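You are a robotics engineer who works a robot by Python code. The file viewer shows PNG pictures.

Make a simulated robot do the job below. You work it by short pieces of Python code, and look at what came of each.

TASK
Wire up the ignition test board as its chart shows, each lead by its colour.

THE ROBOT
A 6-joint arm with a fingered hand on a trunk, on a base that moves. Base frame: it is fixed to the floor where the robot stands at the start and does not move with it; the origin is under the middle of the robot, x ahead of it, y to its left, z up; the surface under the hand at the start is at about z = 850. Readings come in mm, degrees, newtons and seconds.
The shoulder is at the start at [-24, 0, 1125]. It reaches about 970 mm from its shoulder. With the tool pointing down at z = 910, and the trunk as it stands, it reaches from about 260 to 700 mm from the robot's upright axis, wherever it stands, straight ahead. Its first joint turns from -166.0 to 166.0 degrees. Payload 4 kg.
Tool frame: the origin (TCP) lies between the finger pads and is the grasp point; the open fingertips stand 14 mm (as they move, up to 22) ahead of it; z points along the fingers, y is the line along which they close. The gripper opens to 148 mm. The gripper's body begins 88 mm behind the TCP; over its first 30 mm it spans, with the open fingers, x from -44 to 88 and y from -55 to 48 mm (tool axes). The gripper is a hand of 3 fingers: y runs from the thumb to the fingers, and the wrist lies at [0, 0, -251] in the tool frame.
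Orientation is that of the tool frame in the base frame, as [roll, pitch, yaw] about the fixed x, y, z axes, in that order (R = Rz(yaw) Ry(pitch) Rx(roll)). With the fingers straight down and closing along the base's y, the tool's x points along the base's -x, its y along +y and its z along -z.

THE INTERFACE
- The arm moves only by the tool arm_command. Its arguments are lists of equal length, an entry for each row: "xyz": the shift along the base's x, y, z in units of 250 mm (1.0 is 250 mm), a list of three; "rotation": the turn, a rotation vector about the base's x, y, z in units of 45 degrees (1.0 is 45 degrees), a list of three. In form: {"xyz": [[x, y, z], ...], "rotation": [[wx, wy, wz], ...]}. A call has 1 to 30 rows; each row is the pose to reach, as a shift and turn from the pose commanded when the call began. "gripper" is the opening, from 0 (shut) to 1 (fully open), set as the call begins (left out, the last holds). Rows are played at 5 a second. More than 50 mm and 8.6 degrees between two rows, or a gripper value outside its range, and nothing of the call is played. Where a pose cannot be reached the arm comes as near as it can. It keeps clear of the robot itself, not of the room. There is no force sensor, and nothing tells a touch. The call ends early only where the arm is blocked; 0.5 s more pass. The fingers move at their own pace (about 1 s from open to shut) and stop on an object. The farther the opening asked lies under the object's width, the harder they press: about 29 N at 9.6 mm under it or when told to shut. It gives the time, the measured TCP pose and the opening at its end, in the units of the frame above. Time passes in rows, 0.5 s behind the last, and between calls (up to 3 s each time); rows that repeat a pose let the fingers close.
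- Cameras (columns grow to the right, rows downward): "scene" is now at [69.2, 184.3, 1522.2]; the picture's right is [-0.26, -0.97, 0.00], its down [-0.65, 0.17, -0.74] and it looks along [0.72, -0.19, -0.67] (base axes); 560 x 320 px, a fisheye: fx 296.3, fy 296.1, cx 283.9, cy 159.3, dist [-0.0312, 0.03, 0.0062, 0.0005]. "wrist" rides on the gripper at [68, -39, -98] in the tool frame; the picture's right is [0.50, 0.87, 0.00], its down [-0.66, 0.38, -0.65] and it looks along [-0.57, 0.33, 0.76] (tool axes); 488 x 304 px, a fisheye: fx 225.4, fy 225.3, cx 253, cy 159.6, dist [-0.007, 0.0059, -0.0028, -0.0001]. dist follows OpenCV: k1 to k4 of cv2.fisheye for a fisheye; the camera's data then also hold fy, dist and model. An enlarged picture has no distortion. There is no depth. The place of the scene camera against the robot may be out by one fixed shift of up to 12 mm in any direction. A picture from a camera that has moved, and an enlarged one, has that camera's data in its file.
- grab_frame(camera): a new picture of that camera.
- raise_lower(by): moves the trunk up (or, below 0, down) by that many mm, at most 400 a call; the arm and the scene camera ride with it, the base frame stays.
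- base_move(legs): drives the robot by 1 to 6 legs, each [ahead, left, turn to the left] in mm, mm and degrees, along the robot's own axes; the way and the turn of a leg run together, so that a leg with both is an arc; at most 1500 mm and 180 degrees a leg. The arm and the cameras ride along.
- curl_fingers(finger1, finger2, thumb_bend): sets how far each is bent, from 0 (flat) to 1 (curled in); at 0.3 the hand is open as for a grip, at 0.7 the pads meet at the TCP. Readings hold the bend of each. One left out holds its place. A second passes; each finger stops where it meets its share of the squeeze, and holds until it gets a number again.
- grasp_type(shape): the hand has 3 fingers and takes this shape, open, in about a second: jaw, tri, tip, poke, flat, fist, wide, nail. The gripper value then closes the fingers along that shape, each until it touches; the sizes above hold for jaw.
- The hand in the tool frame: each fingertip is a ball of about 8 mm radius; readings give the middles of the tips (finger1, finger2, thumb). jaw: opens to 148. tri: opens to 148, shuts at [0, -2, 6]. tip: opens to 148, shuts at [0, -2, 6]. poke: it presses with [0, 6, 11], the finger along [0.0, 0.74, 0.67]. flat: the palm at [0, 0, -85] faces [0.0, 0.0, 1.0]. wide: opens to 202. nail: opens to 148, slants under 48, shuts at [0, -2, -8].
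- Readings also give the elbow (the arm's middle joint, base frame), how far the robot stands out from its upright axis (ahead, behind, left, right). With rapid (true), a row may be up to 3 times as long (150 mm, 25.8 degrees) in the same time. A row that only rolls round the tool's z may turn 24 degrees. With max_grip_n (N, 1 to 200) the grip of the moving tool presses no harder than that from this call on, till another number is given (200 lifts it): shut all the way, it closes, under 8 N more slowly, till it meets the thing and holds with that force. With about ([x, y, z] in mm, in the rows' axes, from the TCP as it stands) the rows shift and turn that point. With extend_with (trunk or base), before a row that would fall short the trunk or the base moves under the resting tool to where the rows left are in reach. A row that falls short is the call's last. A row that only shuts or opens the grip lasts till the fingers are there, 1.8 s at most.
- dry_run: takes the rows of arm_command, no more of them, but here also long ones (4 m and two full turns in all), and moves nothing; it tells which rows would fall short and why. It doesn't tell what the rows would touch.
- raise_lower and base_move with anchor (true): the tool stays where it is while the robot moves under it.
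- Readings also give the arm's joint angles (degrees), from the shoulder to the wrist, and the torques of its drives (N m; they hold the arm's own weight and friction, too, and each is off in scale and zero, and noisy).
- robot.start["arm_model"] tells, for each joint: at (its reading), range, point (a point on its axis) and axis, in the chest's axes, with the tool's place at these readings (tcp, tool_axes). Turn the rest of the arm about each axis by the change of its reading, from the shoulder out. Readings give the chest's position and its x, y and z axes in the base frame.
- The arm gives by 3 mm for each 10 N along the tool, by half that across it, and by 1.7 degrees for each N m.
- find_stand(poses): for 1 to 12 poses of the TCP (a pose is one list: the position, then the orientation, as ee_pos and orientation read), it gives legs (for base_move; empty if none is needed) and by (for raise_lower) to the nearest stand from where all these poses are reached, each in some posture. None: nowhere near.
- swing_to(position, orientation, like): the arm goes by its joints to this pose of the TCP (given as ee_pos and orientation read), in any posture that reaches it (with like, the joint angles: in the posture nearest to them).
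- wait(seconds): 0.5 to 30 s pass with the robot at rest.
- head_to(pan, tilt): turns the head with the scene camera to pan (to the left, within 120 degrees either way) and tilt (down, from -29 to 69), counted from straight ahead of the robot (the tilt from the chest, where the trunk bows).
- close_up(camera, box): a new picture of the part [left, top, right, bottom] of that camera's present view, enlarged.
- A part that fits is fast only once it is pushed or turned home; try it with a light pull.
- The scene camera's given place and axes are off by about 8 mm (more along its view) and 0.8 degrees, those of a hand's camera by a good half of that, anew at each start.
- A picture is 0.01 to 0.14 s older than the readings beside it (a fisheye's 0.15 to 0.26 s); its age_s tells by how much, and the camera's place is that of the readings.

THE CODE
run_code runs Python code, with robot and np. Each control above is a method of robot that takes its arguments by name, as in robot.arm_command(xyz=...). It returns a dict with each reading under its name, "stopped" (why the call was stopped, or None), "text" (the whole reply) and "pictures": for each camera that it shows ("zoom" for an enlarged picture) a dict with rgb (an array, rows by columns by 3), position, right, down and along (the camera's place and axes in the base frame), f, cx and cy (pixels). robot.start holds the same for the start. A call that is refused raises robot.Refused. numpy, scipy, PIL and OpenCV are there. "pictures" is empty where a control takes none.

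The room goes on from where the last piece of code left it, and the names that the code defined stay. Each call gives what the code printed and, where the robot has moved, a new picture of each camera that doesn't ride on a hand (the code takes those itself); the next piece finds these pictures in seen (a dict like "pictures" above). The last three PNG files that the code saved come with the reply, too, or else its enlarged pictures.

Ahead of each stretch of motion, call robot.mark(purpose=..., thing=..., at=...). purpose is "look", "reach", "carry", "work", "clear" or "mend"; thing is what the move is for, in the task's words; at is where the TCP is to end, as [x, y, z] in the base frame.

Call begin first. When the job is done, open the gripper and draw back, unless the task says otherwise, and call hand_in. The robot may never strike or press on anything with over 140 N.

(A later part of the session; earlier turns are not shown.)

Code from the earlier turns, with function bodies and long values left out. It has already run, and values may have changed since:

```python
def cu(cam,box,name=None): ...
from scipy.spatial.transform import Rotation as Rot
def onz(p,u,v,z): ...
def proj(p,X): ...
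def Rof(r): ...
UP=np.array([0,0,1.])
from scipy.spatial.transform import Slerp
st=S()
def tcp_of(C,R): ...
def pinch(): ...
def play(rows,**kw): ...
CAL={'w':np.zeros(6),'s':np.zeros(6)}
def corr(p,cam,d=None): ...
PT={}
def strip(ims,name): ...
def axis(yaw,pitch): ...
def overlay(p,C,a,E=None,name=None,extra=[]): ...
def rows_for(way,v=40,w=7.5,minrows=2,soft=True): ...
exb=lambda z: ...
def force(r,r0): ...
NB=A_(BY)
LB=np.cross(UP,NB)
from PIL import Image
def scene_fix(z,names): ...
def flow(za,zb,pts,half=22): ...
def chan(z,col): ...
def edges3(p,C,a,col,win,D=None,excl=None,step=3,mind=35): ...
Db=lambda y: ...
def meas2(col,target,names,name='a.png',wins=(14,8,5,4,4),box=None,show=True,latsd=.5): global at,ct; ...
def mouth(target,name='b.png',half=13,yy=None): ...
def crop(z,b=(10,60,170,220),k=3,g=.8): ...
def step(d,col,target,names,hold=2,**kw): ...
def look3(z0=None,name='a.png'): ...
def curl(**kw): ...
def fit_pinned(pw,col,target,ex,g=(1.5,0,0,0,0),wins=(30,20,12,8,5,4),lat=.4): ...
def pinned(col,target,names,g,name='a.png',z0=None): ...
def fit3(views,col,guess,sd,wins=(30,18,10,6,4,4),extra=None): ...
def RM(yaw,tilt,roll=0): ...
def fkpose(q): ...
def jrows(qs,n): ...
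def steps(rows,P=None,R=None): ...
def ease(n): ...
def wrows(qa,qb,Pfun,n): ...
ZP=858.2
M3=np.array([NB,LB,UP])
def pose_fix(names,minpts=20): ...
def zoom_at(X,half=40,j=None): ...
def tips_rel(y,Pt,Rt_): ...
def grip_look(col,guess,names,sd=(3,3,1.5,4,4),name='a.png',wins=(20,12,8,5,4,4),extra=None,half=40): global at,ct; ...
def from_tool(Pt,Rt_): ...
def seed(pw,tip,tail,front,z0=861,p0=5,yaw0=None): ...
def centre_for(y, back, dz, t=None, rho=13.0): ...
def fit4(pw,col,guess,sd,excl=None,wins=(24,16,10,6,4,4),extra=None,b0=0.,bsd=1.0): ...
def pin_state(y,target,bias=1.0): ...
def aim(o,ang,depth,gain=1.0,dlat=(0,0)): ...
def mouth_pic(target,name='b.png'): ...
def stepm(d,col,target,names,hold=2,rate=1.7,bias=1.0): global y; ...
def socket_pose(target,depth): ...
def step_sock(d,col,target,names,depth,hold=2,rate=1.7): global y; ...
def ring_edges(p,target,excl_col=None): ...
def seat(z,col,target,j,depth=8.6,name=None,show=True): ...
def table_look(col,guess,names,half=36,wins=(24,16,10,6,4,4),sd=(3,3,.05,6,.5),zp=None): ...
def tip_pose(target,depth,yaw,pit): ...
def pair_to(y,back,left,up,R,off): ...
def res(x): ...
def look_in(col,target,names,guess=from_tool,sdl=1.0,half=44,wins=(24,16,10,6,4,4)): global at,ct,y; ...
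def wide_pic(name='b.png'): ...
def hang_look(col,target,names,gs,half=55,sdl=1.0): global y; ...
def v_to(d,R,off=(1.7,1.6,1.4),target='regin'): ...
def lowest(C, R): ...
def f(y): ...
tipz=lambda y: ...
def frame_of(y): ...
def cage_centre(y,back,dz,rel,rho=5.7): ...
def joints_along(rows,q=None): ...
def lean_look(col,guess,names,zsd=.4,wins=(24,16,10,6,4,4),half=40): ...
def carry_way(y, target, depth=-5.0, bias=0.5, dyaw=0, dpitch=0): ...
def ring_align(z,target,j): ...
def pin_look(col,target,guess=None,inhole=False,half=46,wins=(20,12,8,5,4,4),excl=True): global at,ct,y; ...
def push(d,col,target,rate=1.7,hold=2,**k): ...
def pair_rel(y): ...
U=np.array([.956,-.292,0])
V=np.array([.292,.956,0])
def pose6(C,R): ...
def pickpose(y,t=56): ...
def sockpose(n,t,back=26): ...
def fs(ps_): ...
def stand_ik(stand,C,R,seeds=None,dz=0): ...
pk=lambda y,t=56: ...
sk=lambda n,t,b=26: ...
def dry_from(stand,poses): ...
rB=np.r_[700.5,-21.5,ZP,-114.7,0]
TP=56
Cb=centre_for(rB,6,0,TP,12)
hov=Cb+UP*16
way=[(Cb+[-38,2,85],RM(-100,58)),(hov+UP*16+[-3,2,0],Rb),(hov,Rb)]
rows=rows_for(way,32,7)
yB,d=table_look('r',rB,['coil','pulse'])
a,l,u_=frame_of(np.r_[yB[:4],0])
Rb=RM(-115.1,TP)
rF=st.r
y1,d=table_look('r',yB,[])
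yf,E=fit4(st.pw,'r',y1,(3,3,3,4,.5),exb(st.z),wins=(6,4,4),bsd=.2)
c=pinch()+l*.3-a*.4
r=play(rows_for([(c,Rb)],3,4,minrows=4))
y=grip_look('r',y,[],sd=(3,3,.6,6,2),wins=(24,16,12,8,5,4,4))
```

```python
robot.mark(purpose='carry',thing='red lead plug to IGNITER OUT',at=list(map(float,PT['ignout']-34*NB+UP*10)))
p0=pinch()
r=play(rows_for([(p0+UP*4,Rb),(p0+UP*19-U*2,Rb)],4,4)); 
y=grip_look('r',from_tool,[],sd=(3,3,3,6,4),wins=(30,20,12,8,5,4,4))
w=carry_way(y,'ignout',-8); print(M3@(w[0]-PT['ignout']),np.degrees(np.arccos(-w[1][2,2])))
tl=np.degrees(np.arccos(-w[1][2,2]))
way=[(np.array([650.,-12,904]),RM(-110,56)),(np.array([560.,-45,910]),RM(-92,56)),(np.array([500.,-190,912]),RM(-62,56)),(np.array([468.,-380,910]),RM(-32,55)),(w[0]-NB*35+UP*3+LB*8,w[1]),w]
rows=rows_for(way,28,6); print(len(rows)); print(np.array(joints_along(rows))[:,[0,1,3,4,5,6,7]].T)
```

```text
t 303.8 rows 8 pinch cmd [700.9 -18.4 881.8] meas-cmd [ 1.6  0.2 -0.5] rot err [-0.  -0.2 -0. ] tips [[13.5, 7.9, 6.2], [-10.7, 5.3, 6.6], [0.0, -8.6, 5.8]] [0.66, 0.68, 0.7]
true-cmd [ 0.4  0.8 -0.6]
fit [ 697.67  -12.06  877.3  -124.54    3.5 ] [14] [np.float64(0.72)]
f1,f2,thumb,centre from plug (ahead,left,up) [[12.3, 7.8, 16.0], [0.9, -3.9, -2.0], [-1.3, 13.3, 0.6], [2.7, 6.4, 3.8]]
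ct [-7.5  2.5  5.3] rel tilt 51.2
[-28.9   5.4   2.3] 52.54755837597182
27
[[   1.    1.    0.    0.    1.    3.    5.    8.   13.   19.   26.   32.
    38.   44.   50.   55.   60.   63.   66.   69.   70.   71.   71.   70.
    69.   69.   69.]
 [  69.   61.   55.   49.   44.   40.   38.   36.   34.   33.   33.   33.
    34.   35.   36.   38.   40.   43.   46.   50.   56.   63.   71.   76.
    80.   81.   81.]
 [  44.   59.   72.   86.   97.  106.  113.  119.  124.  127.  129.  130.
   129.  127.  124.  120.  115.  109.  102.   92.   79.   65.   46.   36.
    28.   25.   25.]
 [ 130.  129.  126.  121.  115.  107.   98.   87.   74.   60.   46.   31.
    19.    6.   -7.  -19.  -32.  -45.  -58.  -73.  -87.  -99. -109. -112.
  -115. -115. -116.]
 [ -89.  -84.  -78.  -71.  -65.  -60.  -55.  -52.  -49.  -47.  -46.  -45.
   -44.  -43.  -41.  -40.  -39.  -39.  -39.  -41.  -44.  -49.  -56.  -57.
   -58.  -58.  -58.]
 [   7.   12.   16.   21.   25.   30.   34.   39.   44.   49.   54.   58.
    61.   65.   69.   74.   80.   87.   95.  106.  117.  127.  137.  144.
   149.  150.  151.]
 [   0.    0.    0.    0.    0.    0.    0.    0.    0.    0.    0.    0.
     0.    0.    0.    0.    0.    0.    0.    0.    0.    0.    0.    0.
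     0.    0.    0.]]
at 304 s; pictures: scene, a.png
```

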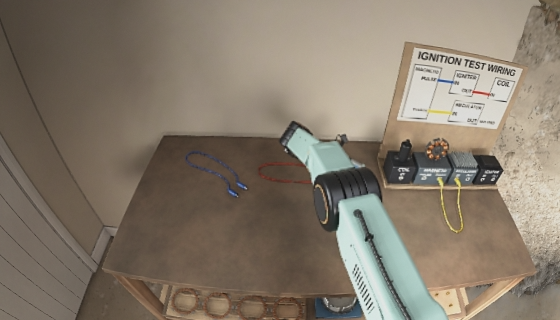

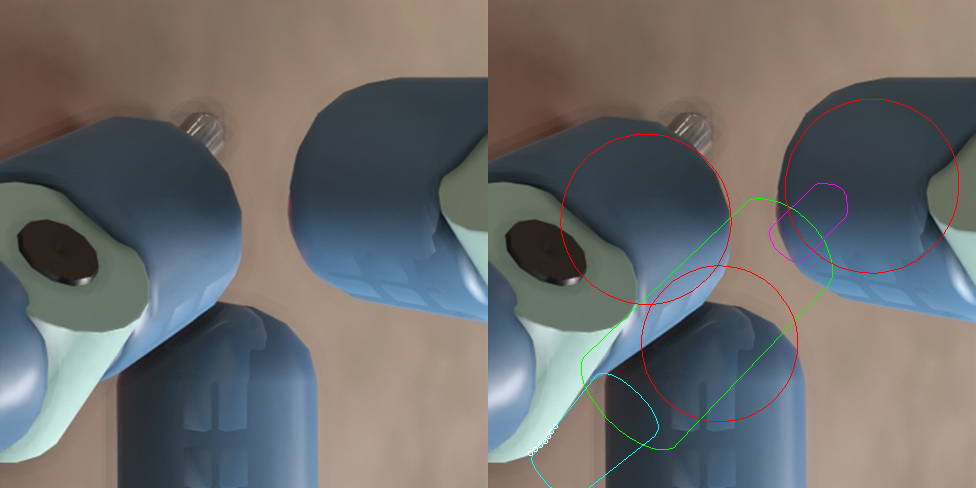

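```python
robot.mark(purpose='mend',thing='red lead plug (grip it anew)',at=list(map(float,st.P-UP*18)))
curl(finger1=.672,finger2=.635,thumb_bend=.635)
yB,d=table_look('r',np.r_[702,-23,ZP,-113,0],[],wins=(40,30,20,12,8,5,4,4),sd=(4,4,.05,10,.5))
```

```text
304.7 [[11.7, 6.3, 6.3], [-17.9, 11.4, 5.5], [-0.3, -21.0, 6.4]] [0.67, 0.63, 0.63] force [ 0.1  0.5 -1. ]
true-cmd [ 0.4  0.8 -0.5] meas-cmd [ 1.5  0.7 -0.6]
fit [ 699.34  -19.48  858.2  -119.14   -0.16   -0.15] sd [0.06 0.04 0.05 0.28 0.48 0.27] 190 0.25
f1,f2,thumb,centre from plug (ahead,left,up) [[5.0, 2.0, 33.9], [-7.1, -18.2, 15.2], [-9.7, 18.6, 13.9], [-2.7, 1.0, 23.0]]
at 305 s; pictures: scene, a.png
```

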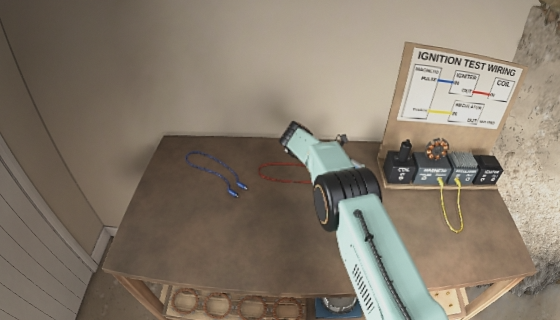

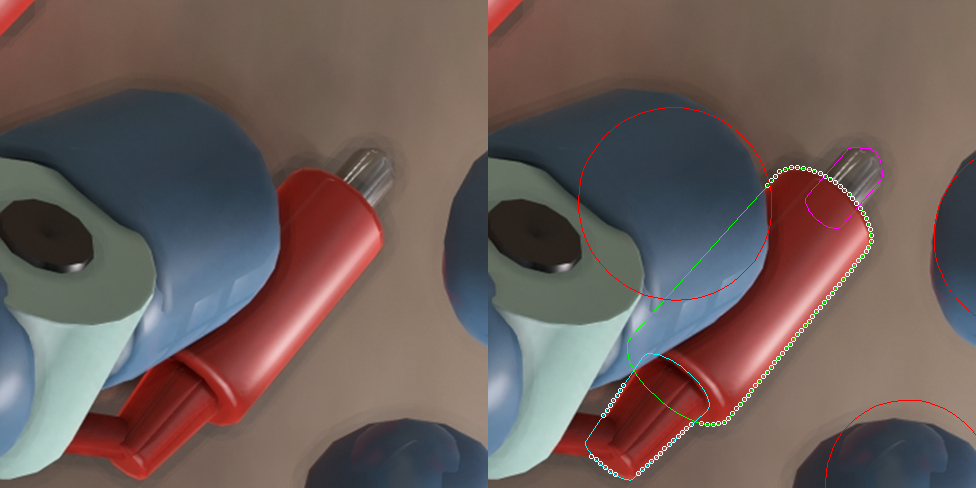

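```python
a,l,u_=frame_of(np.r_[yB[:4],0]); TP=55; Rb=RM(yB[3]+.5,TP)
c=pinch()+a*(.6-d[3,0])+l*(-.2-d[3,1]); c[2]=870
r=play(rows_for([(c,Rb)],5,4)+[(tcp_of(c,Rb),Rb)]); rF=st.r
y1,d=table_look('r',yB,[])
curl(finger2=.66,thumb_bend=.66)
c=pinch()+a*np.clip(.3-d[3,0],-1.5,1.5)+l*np.clip(-d[3,1],-1.5,1.5); c[2]=870-(d[3,2]-5.4)
r=play(rows_for([(c,Rb)],3,4,minrows=4)); print(force(r,rF))
y=grip_look('r',y1,[],sd=(3,3,.3,6,1),wins=(24,16,12,8,5,4,4),name='b.png')
curl(finger2=.675,thumb_bend=.675)
y=grip_look('r',y,[],sd=(3,3,.6,6,2),wins=(24,16,12,8,5,4,4))
```

```text
t 306.2 rows 7 pinch cmd [698.2 -20.6 870. ] meas-cmd [0.9 0.6 0.6] rot err [ 0.  -0.1  0.2] tips [[11.7, 6.3, 6.3], [-17.9, 11.4, 5.5], [-0.3, -21.0, 6.4]] [0.67, 0.63, 0.63]
true-cmd [0.8 1.5 0.3] meas-cmd [0.6 0.9 0.6]
fit [ 699.91  -19.81  858.2  -118.87    0.42    0.18] sd [0.05 0.03 0.05 0.34 0.52 0.21] 254 0.16
f1,f2,thumb,centre from plug (ahead,left,up) [[7.9, -0.2, 22.7], [-5.9, -19.5, 4.4], [-6.1, 17.3, 3.1], [-0.0, -0.7, 12.1]]
307.1 [[11.7, 6.3, 6.3], [-12.8, 7.8, 6.2], [-0.4, -15.2, 5.8]] [0.67, 0.66, 0.66] force [-0.2  0.1 -0.4]
t 308.8 rows 6 pinch cmd [698.6 -21.2 863.3] meas-cmd [-0.3  0.1  1. ] rot err [-0.1 -0.1  0.2] tips [[11.7, 6.3, 6.3], [-12.8, 7.8, 6.2], [-0.2, -14.4, 4.9]] [0.67, 0.66, 0.65]
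[ 0.1  1.6 -5.1]
true-cmd [1.8 0.8 2.4]
fit [ 701.59  -20.08  858.73 -118.41    0.13] [193] [np.float64(0.21)]
f1,f2,thumb,centre from plug (ahead,left,up) [[9.2, -0.0, 17.7], [-2.7, -13.5, 1.0], [-3.9, 12.0, 1.7], [1.3, -0.4, 7.0]]
ct [-5.4 -3.6  9. ] rel tilt 54.8
310.7 [[11.7, 6.3, 6.3], [-13.3, 6.1, 5.6], [0.7, -12.5, 7.5]] [0.67, 0.67, 0.68] force [ 0.7 -0.6 -3.6]
true-cmd [0.8 1.6 1.4]
fit [ 700.1   -18.98  857.91 -126.44   -0.93] [174] [np.float64(0.27)]
f1,f2,thumb,centre from plug (ahead,left,up) [[8.4, 1.8, 17.7], [-2.6, -12.2, 0.1], [-2.7, 11.1, 1.3], [0.8, 0.3, 6.8]]
ct [-5.4 -2.9  9.1] rel tilt 55.0
at 311 s; pictures: scene, b.png, a.png
```

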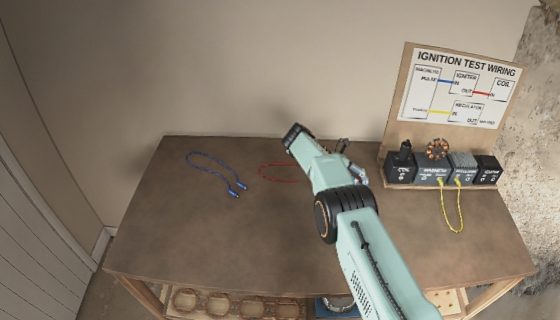

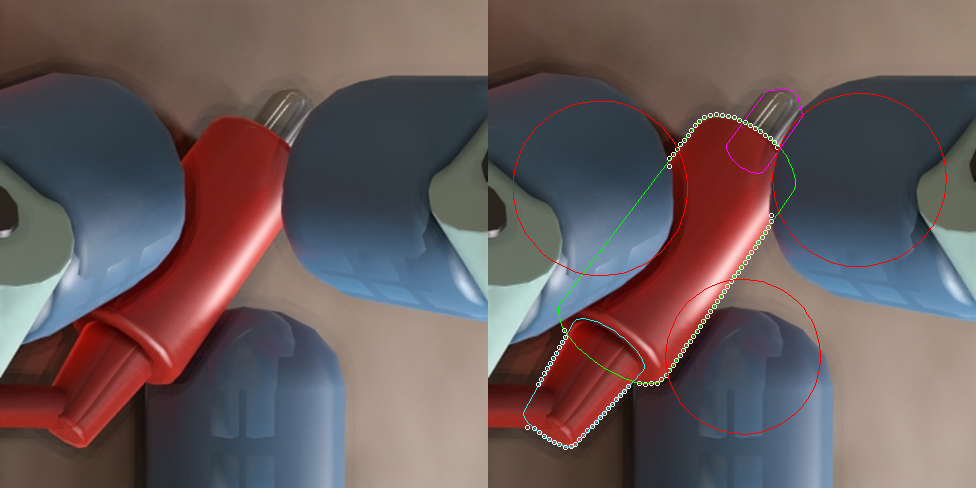

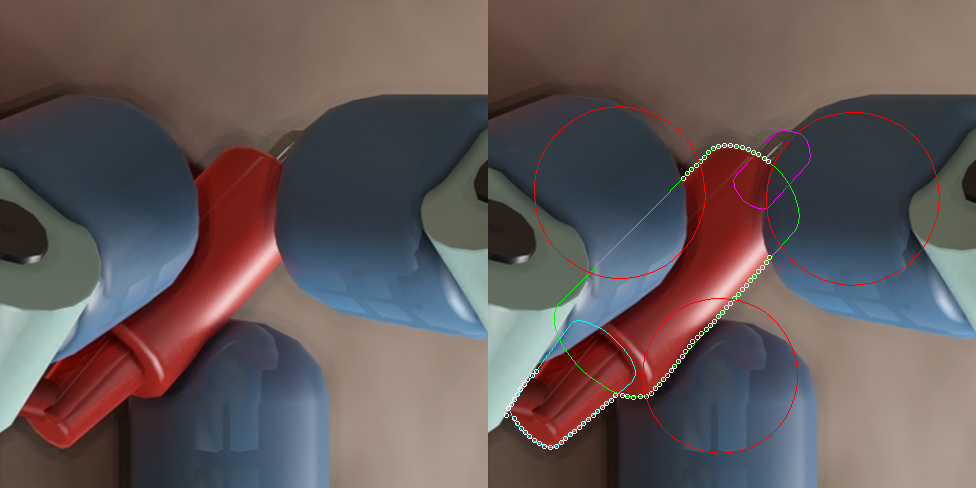

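```python
robot.mark(purpose='carry',thing='red lead plug to IGNITER OUT',at=list(map(float,PT['ignout']-34*NB+UP*10)))
P0=st.P.copy()
r=play([(P0+UP*h-U*h*.1,Rb) for h in (1.5,3,5,8,12,16,18,18)]); 
y=grip_look('r',from_tool,[],sd=(3,3,3,6,4),wins=(30,20,12,8,5,4,4))
```

```text
t 312.8 rows 8 pinch cmd [696.9 -20.7 881.3] meas-cmd [0.9 1.9 0.6] rot err [ 0.  -0.1  0.2] tips [[11.7, 6.3, 6.3], [-10.4, 7.1, 6.0], [0.5, -14.7, 6.0]] [0.67, 0.67, 0.67]
true-cmd [ 1.4  0.6 -0.4]
fit [694.36 -19.67 875.53 -86.33  -1.9 ] [8] [np.float64(2.22)]
f1,f2,thumb,centre from plug (ahead,left,up) [[7.5, 0.1, 16.3], [-7.6, -4.0, 0.7], [4.6, 17.1, -0.1], [0.9, 4.0, 5.4]]
ct [-5.2  1.6 10.1] rel tilt 45.4
at 313 s; pictures: scene, a.png
```

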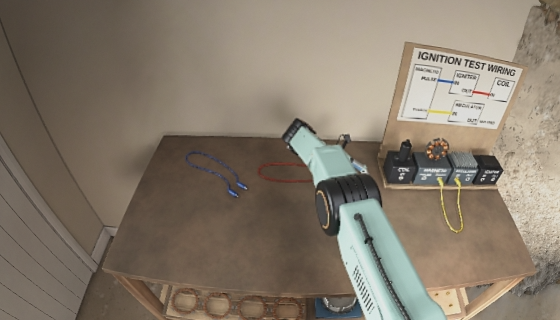

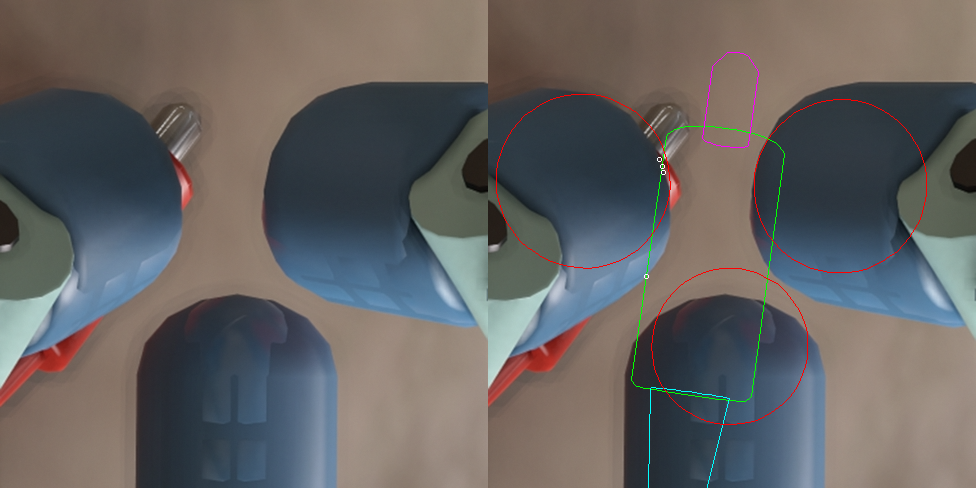

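```python
robot.mark(purpose='mend',thing='red lead plug (grip it anew)',at=list(map(float,st.P-UP*17)))
curl(finger2=.645,thumb_bend=.645)
yB,d=table_look('r',np.r_[700,-20,ZP,-123,0],[],wins=(40,30,20,12,8,5,4,4),sd=(4,4,.05,10,.5))
a,l,u_=frame_of(np.r_[yB[:4],0]); Rb=RM(yB[3]+1,TP)
c=pinch()+a*(-.4-d[3,0])+l*(-.3-d[3,1]); c[2]=869.5
r=play(rows_for([(c,Rb)],5,4)+[(tcp_of(c,Rb),Rb)],max_grip_n=10); rF=st.r
y1,d=table_look('r',yB,[])
```

```text
313.6 [[11.7, 6.3, 6.3], [-16.0, 9.1, 6.5], [0.3, -19.8, 6.4]] [0.67, 0.64, 0.64] force [ 0.   0.2 -0.2]
true-cmd [ 1.3  0.6 -0.5] meas-cmd [0.2 2.  0.5]
fit [ 698.43  -20.05  858.2  -118.94   -0.13   -0.47] sd [0.06 0.04 0.05 0.29 0.49 0.28] 191 0.12
f1,f2,thumb,centre from plug (ahead,left,up) [[8.3, 0.6, 33.3], [-4.3, -15.8, 14.7], [-5.0, 17.4, 14.5], [0.4, 0.1, 22.6]]
t 315.1 rows 7 pinch cmd [696.9 -19.8 869.5] meas-cmd [0.4 0.6 0.9] rot err [ 0.1 -0.1  0. ] tips [[11.7, 6.3, 6.3], [-16.0, 9.1, 6.5], [0.3, -19.8, 6.4]] [0.67, 0.64, 0.64]
true-cmd [ 0.6  0.8 -0.2] meas-cmd [0.2 0.7 1. ]
fit [ 698.83  -19.31  858.19 -119.31   -0.96   -0.63] sd [0.05 0.03 0.05 0.35 0.55 0.23] 244 0.21
f1,f2,thumb,centre from plug (ahead,left,up) [[8.0, -0.4, 21.9], [-4.1, -17.0, 3.1], [-5.3, 16.2, 2.9], [0.3, -1.0, 11.1]]
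at 315 s; pictures: scene, a.png
```

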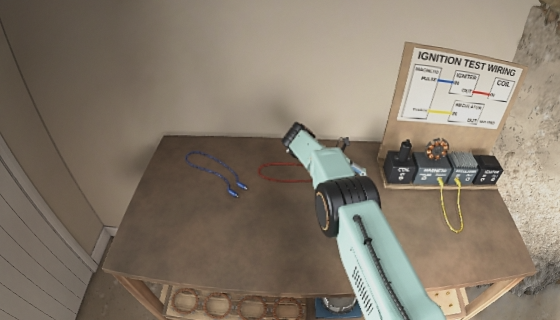

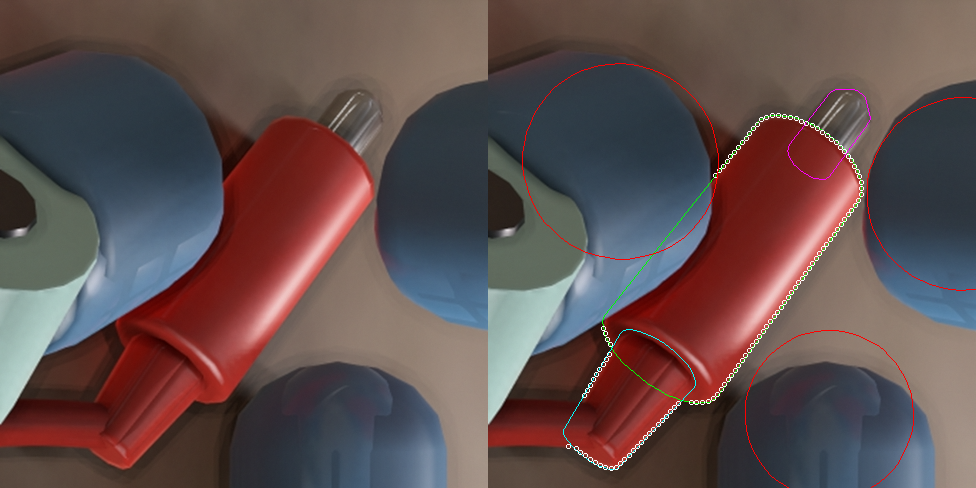

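```python
curl(finger2=.665,thumb_bend=.665)
c=pinch()+l*.4-a*.3; c[2]=863.4
r=play(rows_for([(c,Rb)],3,4,minrows=3)); print(force(r,rF))
curl(finger2=.695,thumb_bend=.695)
y=grip_look('r',y1,[],sd=(3,3,.6,6,2),wins=(24,16,12,8,5,4,4),name='b.png')
st.r=robot.wait(seconds=.5); print(st.r['time'],st.r['fingertips'],st.r['bend'],force(st.r,rF))
y=grip_look('r',y,[],sd=(3,3,.6,6,2),wins=(24,16,12,8,5,4,4))
```

```text
316.0 [[11.7, 6.3, 6.3], [-13.0, 8.1, 6.0], [-0.1, -15.3, 5.1]] [0.67, 0.66, 0.66] force [-0.3  0.1 -0. ]
t 317.7 rows 6 pinch cmd [697.4 -19.7 863.4] meas-cmd [0.2 0.6 0.8] rot err [-0.1 -0.2 -0.1] tips [[11.7, 6.3, 6.3], [-14.1, 8.1, 5.6], [-0.1, -15.3, 5.1]] [0.67, 0.66, 0.66]
[-0.5  0.3 -4. ]
319.1 [[11.7, 6.3, 6.3], [-12.3, 9.4, 8.0], [1.0, -11.0, 5.9]] [0.67, 0.65, 0.68] force [-0.7 -0.4 -3.3]
true-cmd [0.1 1.8 2.1]
fit [ 695.04  -19.86  858.4  -116.43    0.58] [144] [np.float64(0.4)]
f1,f2,thumb,centre from plug (ahead,left,up) [[5.1, 2.0, 17.8], [-5.1, -12.4, 1.1], [-5.4, 11.9, 3.4], [-2.9, 1.8, 7.1]]
ct [-4.4 -0.5 12.6] rel tilt 54.3
319.6 [[11.7, 6.3, 6.3], [-12.3, 9.4, 8.0], [1.0, -11.0, 5.9]] [0.67, 0.66, 0.68] [-0.5 -0.8 -3. ]
true-cmd [0.  1.7 2.1]
fit [ 696.09  -19.81  858.57 -112.78    1.13] [155] [np.float64(0.32)]
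f1,f2,thumb,centre from plug (ahead,left,up) [[5.9, 0.7, 17.5], [-5.4, -13.0, 1.0], [-4.1, 11.3, 3.2], [-2.2, 1.1, 6.9]]
ct [-4.1 -1.4 11.9] rel tilt 53.4
at 320 s; pictures: scene, b.png, a.png
```

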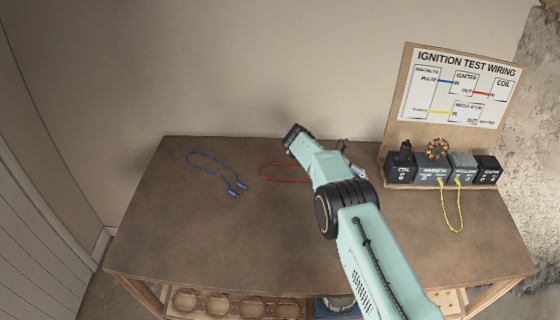

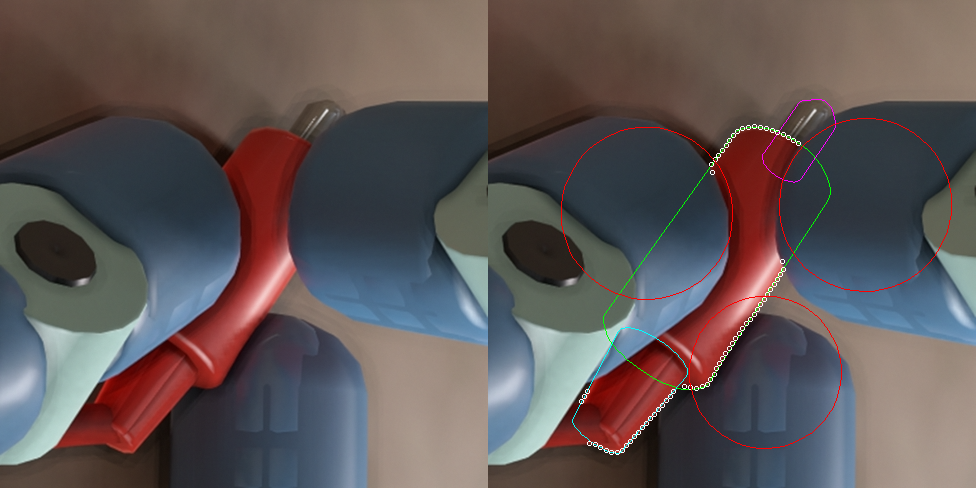

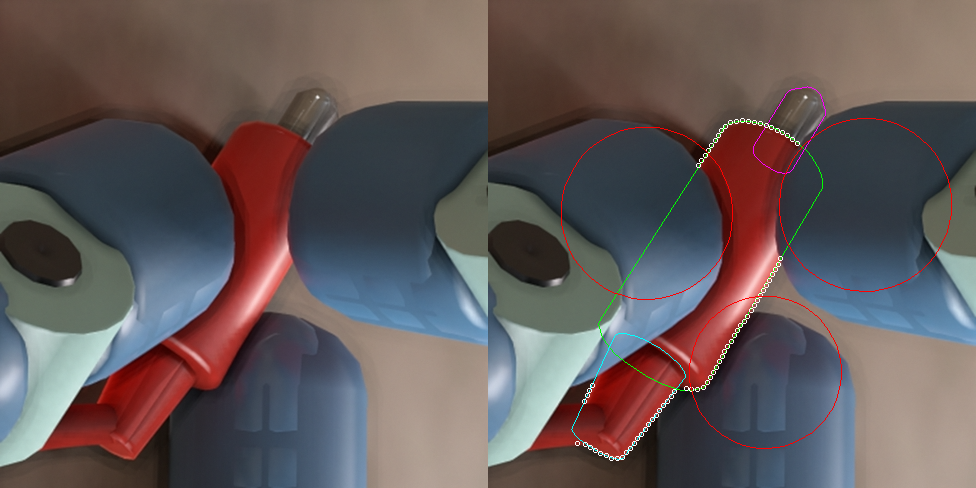

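```python
robot.mark(purpose='carry',thing='red lead plug to IGNITER OUT',at=list(map(float,PT['ignout']-34*NB+UP*10)))
P0=st.P.copy()
r=play([(P0+UP*h,Rb) for h in (2,4,6,6)]); print(force(r,rF))
y=grip_look('r',from_tool,[],sd=(3,3,3,6,4),wins=(40,30,20,12,8,5,4,4))
```

```text
t 320.6 rows 4 pinch cmd [697.4 -19.7 869.4] meas-cmd [ 0.6  1.6 -0.7] rot err [ 0.  -0.2 -0.1] tips [[11.7, 6.3, 6.3], [-12.8, 7.4, 9.1], [1.0, -11.0, 5.9]] [0.67, 0.65, 0.68]
[-0.3  0.2  0.4]
true-cmd [0.3 0.9 0.2]
fit [ 696.54  -20.29  861.95 -115.25   -0.23] [151] [np.float64(0.37)]
f1,f2,thumb,centre from plug (ahead,left,up) [[6.0, 0.8, 18.3], [-4.1, -12.0, -0.2], [-4.1, 10.9, 3.9], [-1.9, 0.7, 7.6]]
ct [-4.8 -2.  11.9] rel tilt 55.1
at 321 s; pictures: scene, a.png
```

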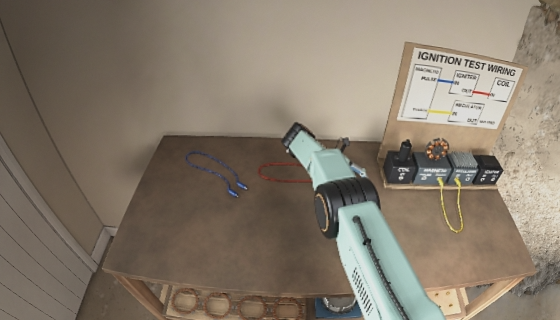

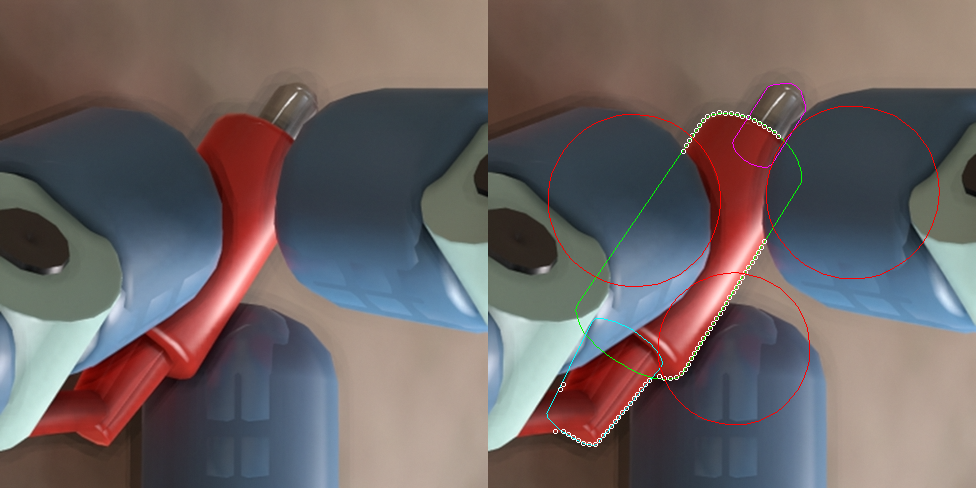

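```python
way=[(np.array([688.,-18,890]),RM(-117,55)),(np.array([640.,-14,902]),RM(-110,55)),(np.array([560.,-45,906]),RM(-92,55)),(np.array([505.,-170,908]),RM(-66,55))]
rows=rows_for(way,24,5.5); print(len(rows))
r=play(rows+[rows[-1]]); print(r['joint angles'])
y=grip_look('r',from_tool,[],sd=(3,3,3,6,6),wins=(40,30,20,12,8,5,4,4)); wide_pic()
```

```text
16
t 324.0 rows 17 pinch cmd [ 505. -170.  908.] meas-cmd [ 1.2  0.6 -1.2] rot err [ 0.1 -0.1  0.1] tips [[10.9, 7.0, 6.2], [-13.8, 7.1, 9.8], [-0.3, -8.6, 6.8]] [0.67, 0.65, 0.7]
[26.8, 33.3, 0.0, 128.9, 43.7, -44.2, 53.8]
true-cmd [1.4 0.7 0.2]
fit [ 506.22 -172.04  900.04  -71.34   -2.07] [91] [np.float64(0.19)]
f1,f2,thumb,centre from plug (ahead,left,up) [[4.9, 1.2, 18.8], [-2.5, -12.1, -1.0], [-4.9, 8.2, 3.8], [-2.4, 1.1, 8.1]]
ct [-5.4 -1.6 12.3] rel tilt 56.4
at 324 s; pictures: scene, a.png, b.png
```

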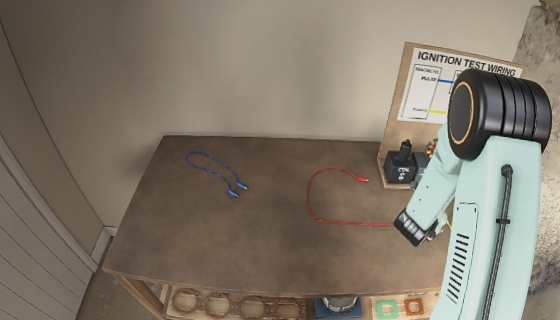

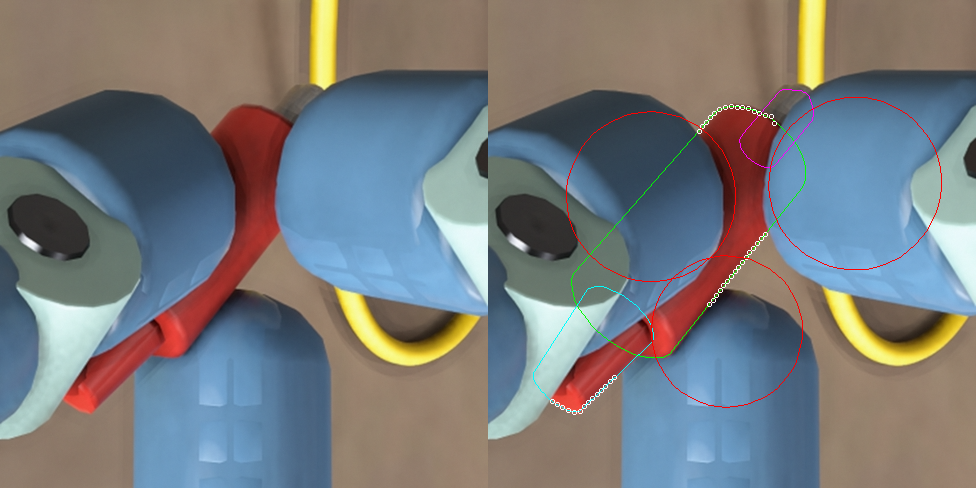

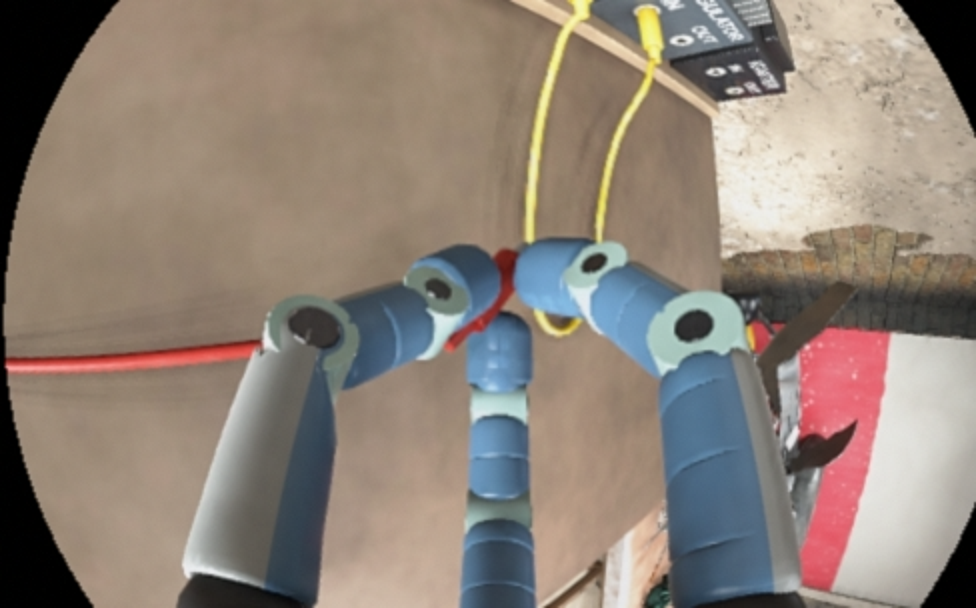

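```python
def drive(dx,dy,dth=0.,**kw):
    c0=np.array(st.r['chest position']); r=robot.base_move(legs=[[float(dx),float(dy),float(dth)]],**kw); st.r=r
    print(r['stopped'],r['time'],r['robot x, y, heading'],'chest moved',np.array(r['chest position'])-c0)
    if dth==0 and not kw and not r['stopped']:
        Pp=st.P+np.array(r['chest position'])-c0; print('read-pred',np.array(r['ee_pos'])-Pp,Rot.from_matrix(Rof(r)@st.R.T).as_rotvec(degrees=True)); st.P=.6*Pp+.4*np.array(r['ee_pos'])
    else: st.P=np.array(r['ee_pos']); st.R=Rof(r)
    return r
dv=-90*V; r=drive(dv[0],dv[1])
y=grip_look('r',from_tool,[],sd=(3,3,3,6,6),wins=(30,20,12,8,5,4,4))
w=carry_way(y,'ignout',-8); print(M3@(w[0]-PT['ignout']),np.degrees(np.arccos(-w[1][2,2])))
sl=Slerp([0,1],Rot.from_matrix([st.R,w[1]]))
way=[(np.array([452.,-395,908]),sl(.62).as_matrix()),(w[0]-NB*50+UP*3+LB*8,w[1]),w]
rows=rows_for(way,24,5.5); print(len(rows)); print(np.array(joints_along(rows))[-1])
r=play(rows+[rows[-1]]); rF=st.r
SI=['regout','ignin','ignout']
y=grip_look('r',from_tool,SI,sd=(3,3,3,6,6),wins=(30,20,12,8,5,4,4)); o,ang=pin_state(y,'ignout',.5); mouth_pic('ignout')
```

```text
None 325.8 [83.9, 110.8, -0.0] chest moved [-26.3 -85.5  -0.2]
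read-pred [1.1 1.  0.3] [ 0.1 -0.1 -0. ]
true-cmd [-0.4 -0.2  0.4]
fit [ 478.45 -257.3   900.31  -71.01   -1.58] [84] [np.float64(0.19)]
f1,f2,thumb,centre from plug (ahead,left,up) [[5.1, 1.0, 18.6], [-2.5, -12.2, -1.2], [-4.7, 8.0, 3.6], [-2.2, 0.9, 7.9]]
ct [-5.2 -1.7 12.2] rel tilt 56.0
[-33.9  -0.1   6.4] 56.574008156549795
16
[ 65.  61.   0.  70. -88. -46. 119.   0.]
t 329.2 rows 17 pinch cmd [ 533.3 -506.7  900.6] meas-cmd [-0.7  1.3 -0.2] rot err [ 0.4  0.1 -0.2] tips [[10.9, 7.0, 6.2], [-13.8, 7.1, 9.8], [0.1, -8.0, 6.0]] [0.67, 0.65, 0.7]
seen [('ignin', 28), ('ignout', 23)]
pose error [ 0.24 -1.68 -0.88  0.03 -0.07  0.07] rms 0.33
true-cmd [1.6 2.6 1.2]
fit [ 537.63 -505.59  894.16  -18.41    0.35] [83] [np.float64(0.25)]
f1,f2,thumb,centre from plug (ahead,left,up) [[5.2, 0.4, 18.3], [-2.3, -12.9, -1.4], [-5.1, 7.0, 4.5], [-2.2, 0.2, 7.7]]
ct [-4.7 -2.1 12.1] rel tilt 55.4
pin tip (in,left,up) [-8.13  1.58 -0.26] axis (left,up) [-1.29  0.35]
at 329 s; pictures: scene, a.png, b.png
```

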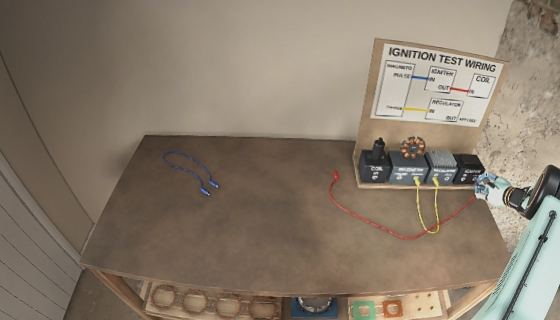

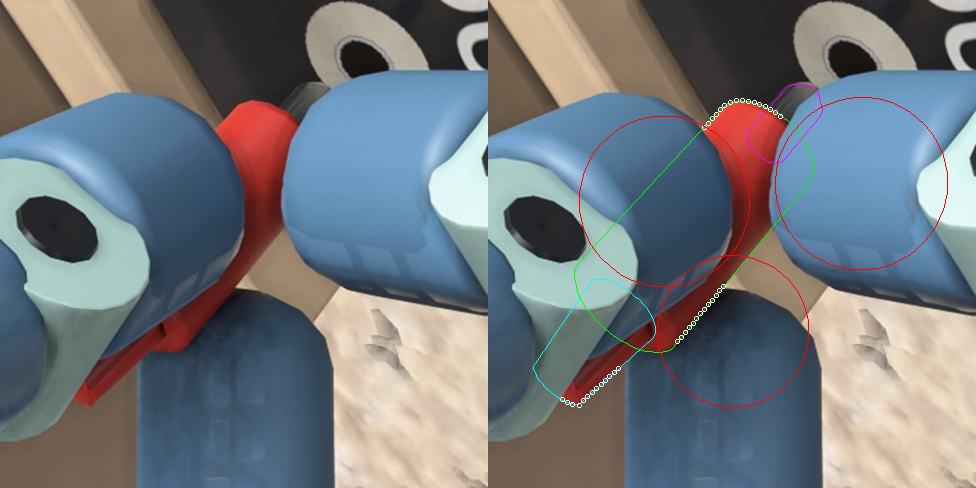

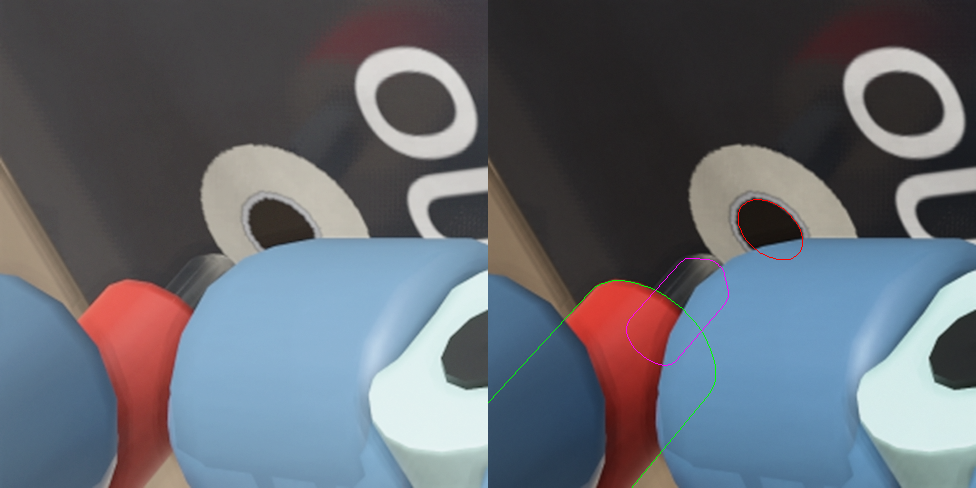

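```python
wide_pic('b.png'); zs=cu('scene',[455,160,515,220],'c.png')
zq=cu('scene',[462,165,492,195]); pq=scene_fix(zq,['ignin']); 
yy,Es=fit3([(st.pw,exb(st.z),.5,1),(pq,None,.5,.7)],'r',y,(3,3,3,4,4),wins=(10,6,4,4)); pin_state(yy,'ignout',0)
overlay(pq,yy[:3],axis(*yy[3:]),np.vstack(list(Es[1].values())),'a.png')
```

```text
scene px/mm 1.93 socket residuals [[-1.7  0.1]]
fit [ 537.86 -505.94  893.72  -18.      0.85] [82, 22] [np.float64(0.32), np.float64(1.58)]
pin tip (in,left,up) [-8.12  1.67 -0.18] axis (left,up) [-0.88  0.85]
at 329 s; pictures: b.png, c.png, a.png
```

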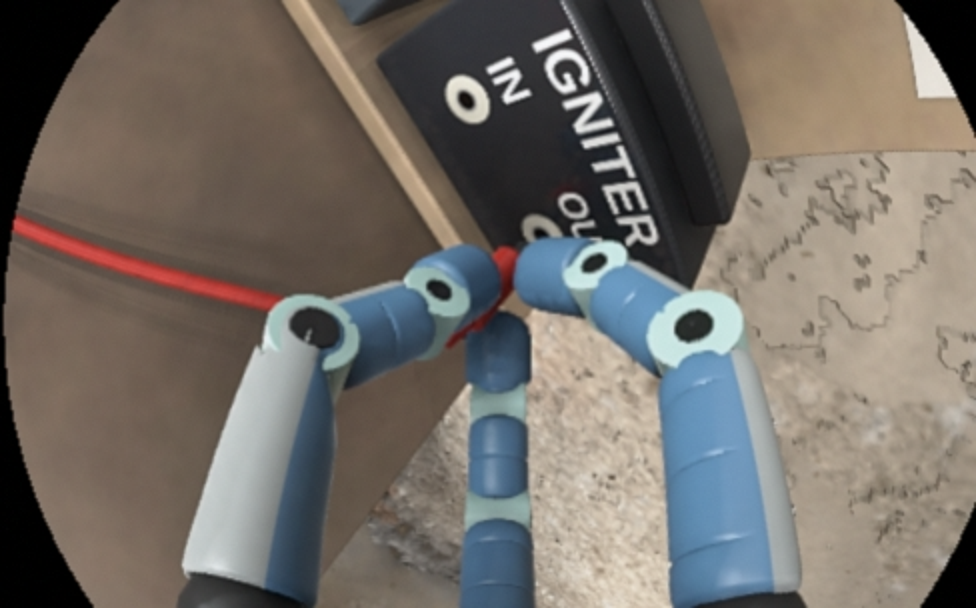

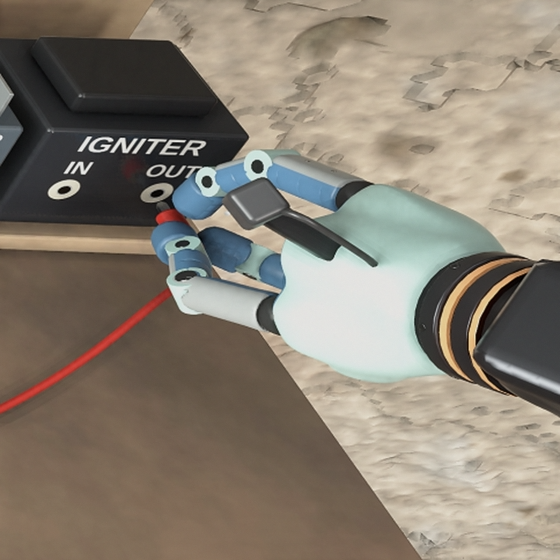

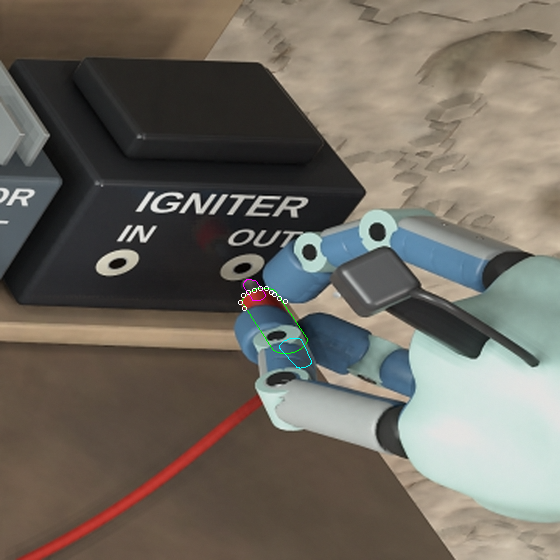

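```python
J0=st.j.copy(); o=np.array([-8.1,1.6,-.2]); ang=np.array([-1.,.6])
w1=aim(o,ang,-3); w=aim(o,ang,.2)
robot.mark(purpose='work',thing='red lead plug into IGNITER OUT',at=list(map(float,tcp_of(*w)+NB*9)))
r=play(rows_for([w1,w],3,3)+[(tcp_of(*w),w[1])]); print(force(r,rF)); rF=st.r
o,ang=pin_look('r','ignout'); mouth_pic('ignout')
def scene_pin(col,target,ref,guess,name='c.png'):
    sc=robot.grab_frame(camera='scene')['pictures']['scene']; u,v=proj(corr(sc,'s'),PT[target]-NB*12); zq=cu('scene',[int(u-20),int(v-20),int(u+20),int(v+20)])
    pq=scene_fix(zq,ref) if ref else corr(zq,'s'); im=overlay(pq,guess[:3],axis(*guess[3:]),None)
    box=(140,140,420,420); strip([Image.fromarray(zq['rgb']).crop(box).resize((488,488),Image.BICUBIC),im.crop(box).resize((488,488),Image.BICUBIC)],name); return pq
pq=scene_pin('r','ignout',['ignin'],y)
```

```text
t 330.7 rows 7 pinch cmd [ 540.7 -511.1  901.1] meas-cmd [0.2 0.3 0.3] rot err [ 0.2  0.  -0. ] tips [[10.9, 7.0, 6.2], [-10.1, 0.9, 6.0], [-0.3, -9.5, 6.2]] [0.67, 0.69, 0.69]
[ 0.1  0.  -0.4]
no plug seen
ring pts 51 true-cmd [1.6 2.2 1.9]
scene px/mm 1.93 socket residuals [[-1.7 -0. ]]
at 331 s; pictures: scene, a.png, b.png, c.png
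```

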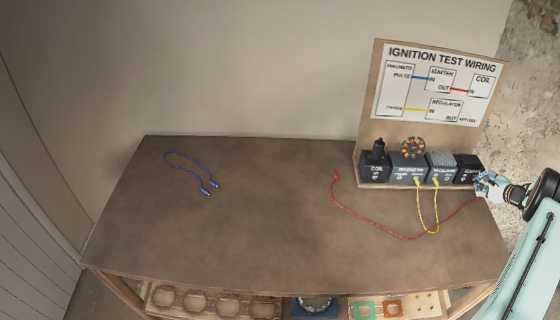

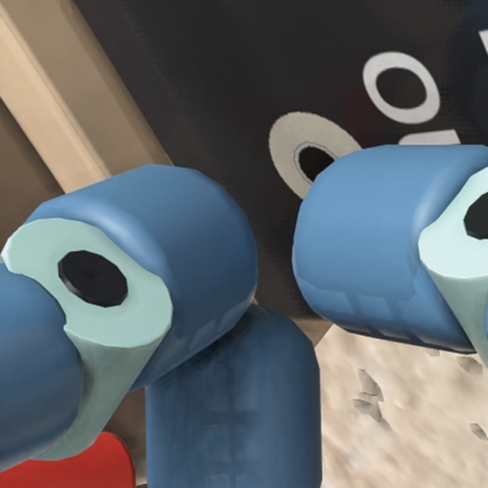

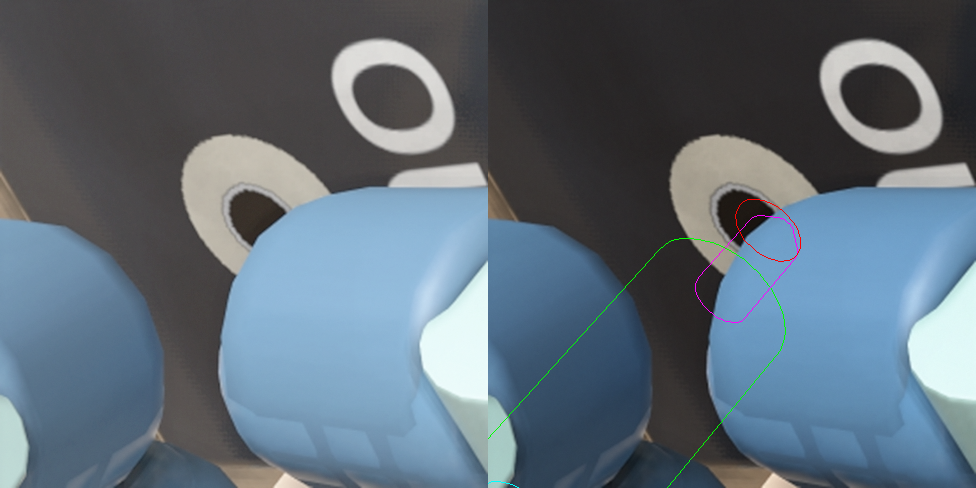

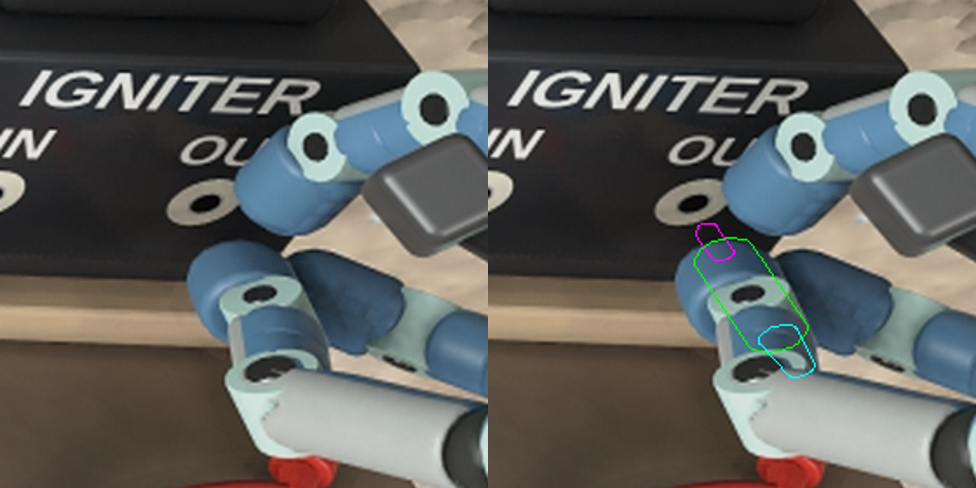

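```python
wide_pic('b.png'); zs=cu('scene',[455,165,515,225],'c.png'); z=zoom_at(PT['ignout']-NB*45-UP*36+LB*5,60); Image.fromarray(z['rgb']).save('a.png')
```

```text
at 331 s; pictures: b.png, c.png, a.png
```

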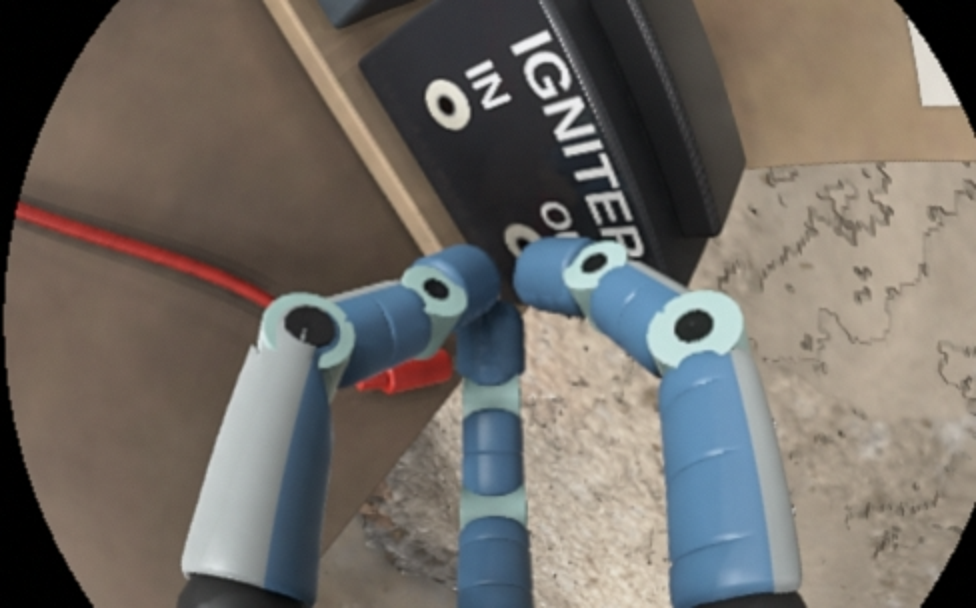

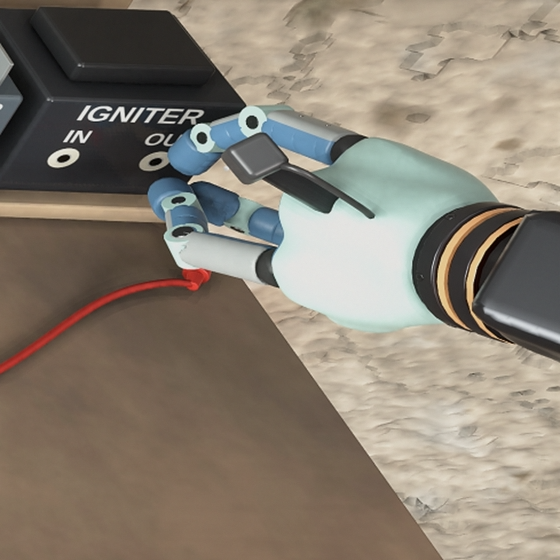

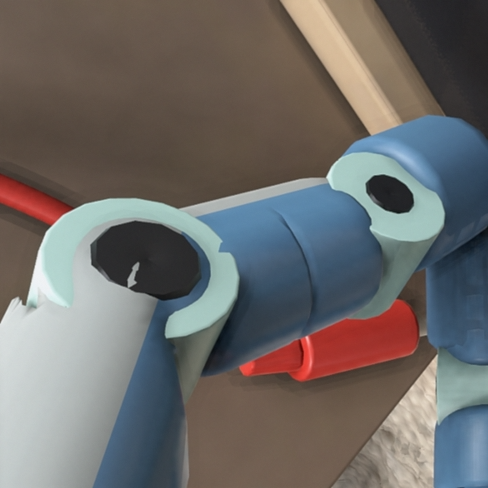

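```python
p,n=ring_align(zoom_at(PT['ignin'],30),'ignin',J0); j=pose_fix(['regout','ignin','ignout'],15); pw=corr(z,'w',CAL['w']+j)
a_=onz(pw,245,370,ZP); b_=onz(pw,410,326,ZP); dd=(b_-a_)/np.linalg.norm(b_-a_); g=np.r_[b_-13*dd,np.degrees(np.arctan2(dd[1],dd[0])),0]; print(g,np.linalg.norm(b_-a_))
yy,E=fit4(pw,'r',g,(5,5,4,10,10),exb(z),wins=(16,12,8,5,4,4),bsd=.3); print(M3@(yy[:3]-PT['ignout']),'pin ball z',(yy[:3]+19.2*axis(*yy[3:]))[2])
for uv in ((436,360),(332,486)): print('edge',M3@(onz(pw,*uv,852)-PT['ignout']))
overlay(pw,yy[:3],axis(*yy[3:]),np.vstack(list(E.values())),'a.png')
zq=cu('scene',[462,180,492,210]); pq=corr(zq,'s'); overlay(pq,yy[:3],axis(*yy[3:]),None,'b.png')
```

```text
seen [('ignin', 28), ('ignout', 19)]
pose error [ 1.46 -1.03 -0.89  0.03  0.01  0.11] rms 0.29
[ 518.9 -526.2  858.2  -51.7    0. ] 38.36611792867271
fit [ 518.23 -524.49  857.64  -53.95    1.56   -0.03] sd [0.4  1.73 2.46 0.97 3.51 0.3 ] 87 0.21
[-43.  -21.5 -36.6] pin ball z 858.1608852500631
edge [-28.3 -46.2 -42.2]
edge [-64.9 -45.3 -42.2]
at 331 s; pictures: a.png, b.png
```

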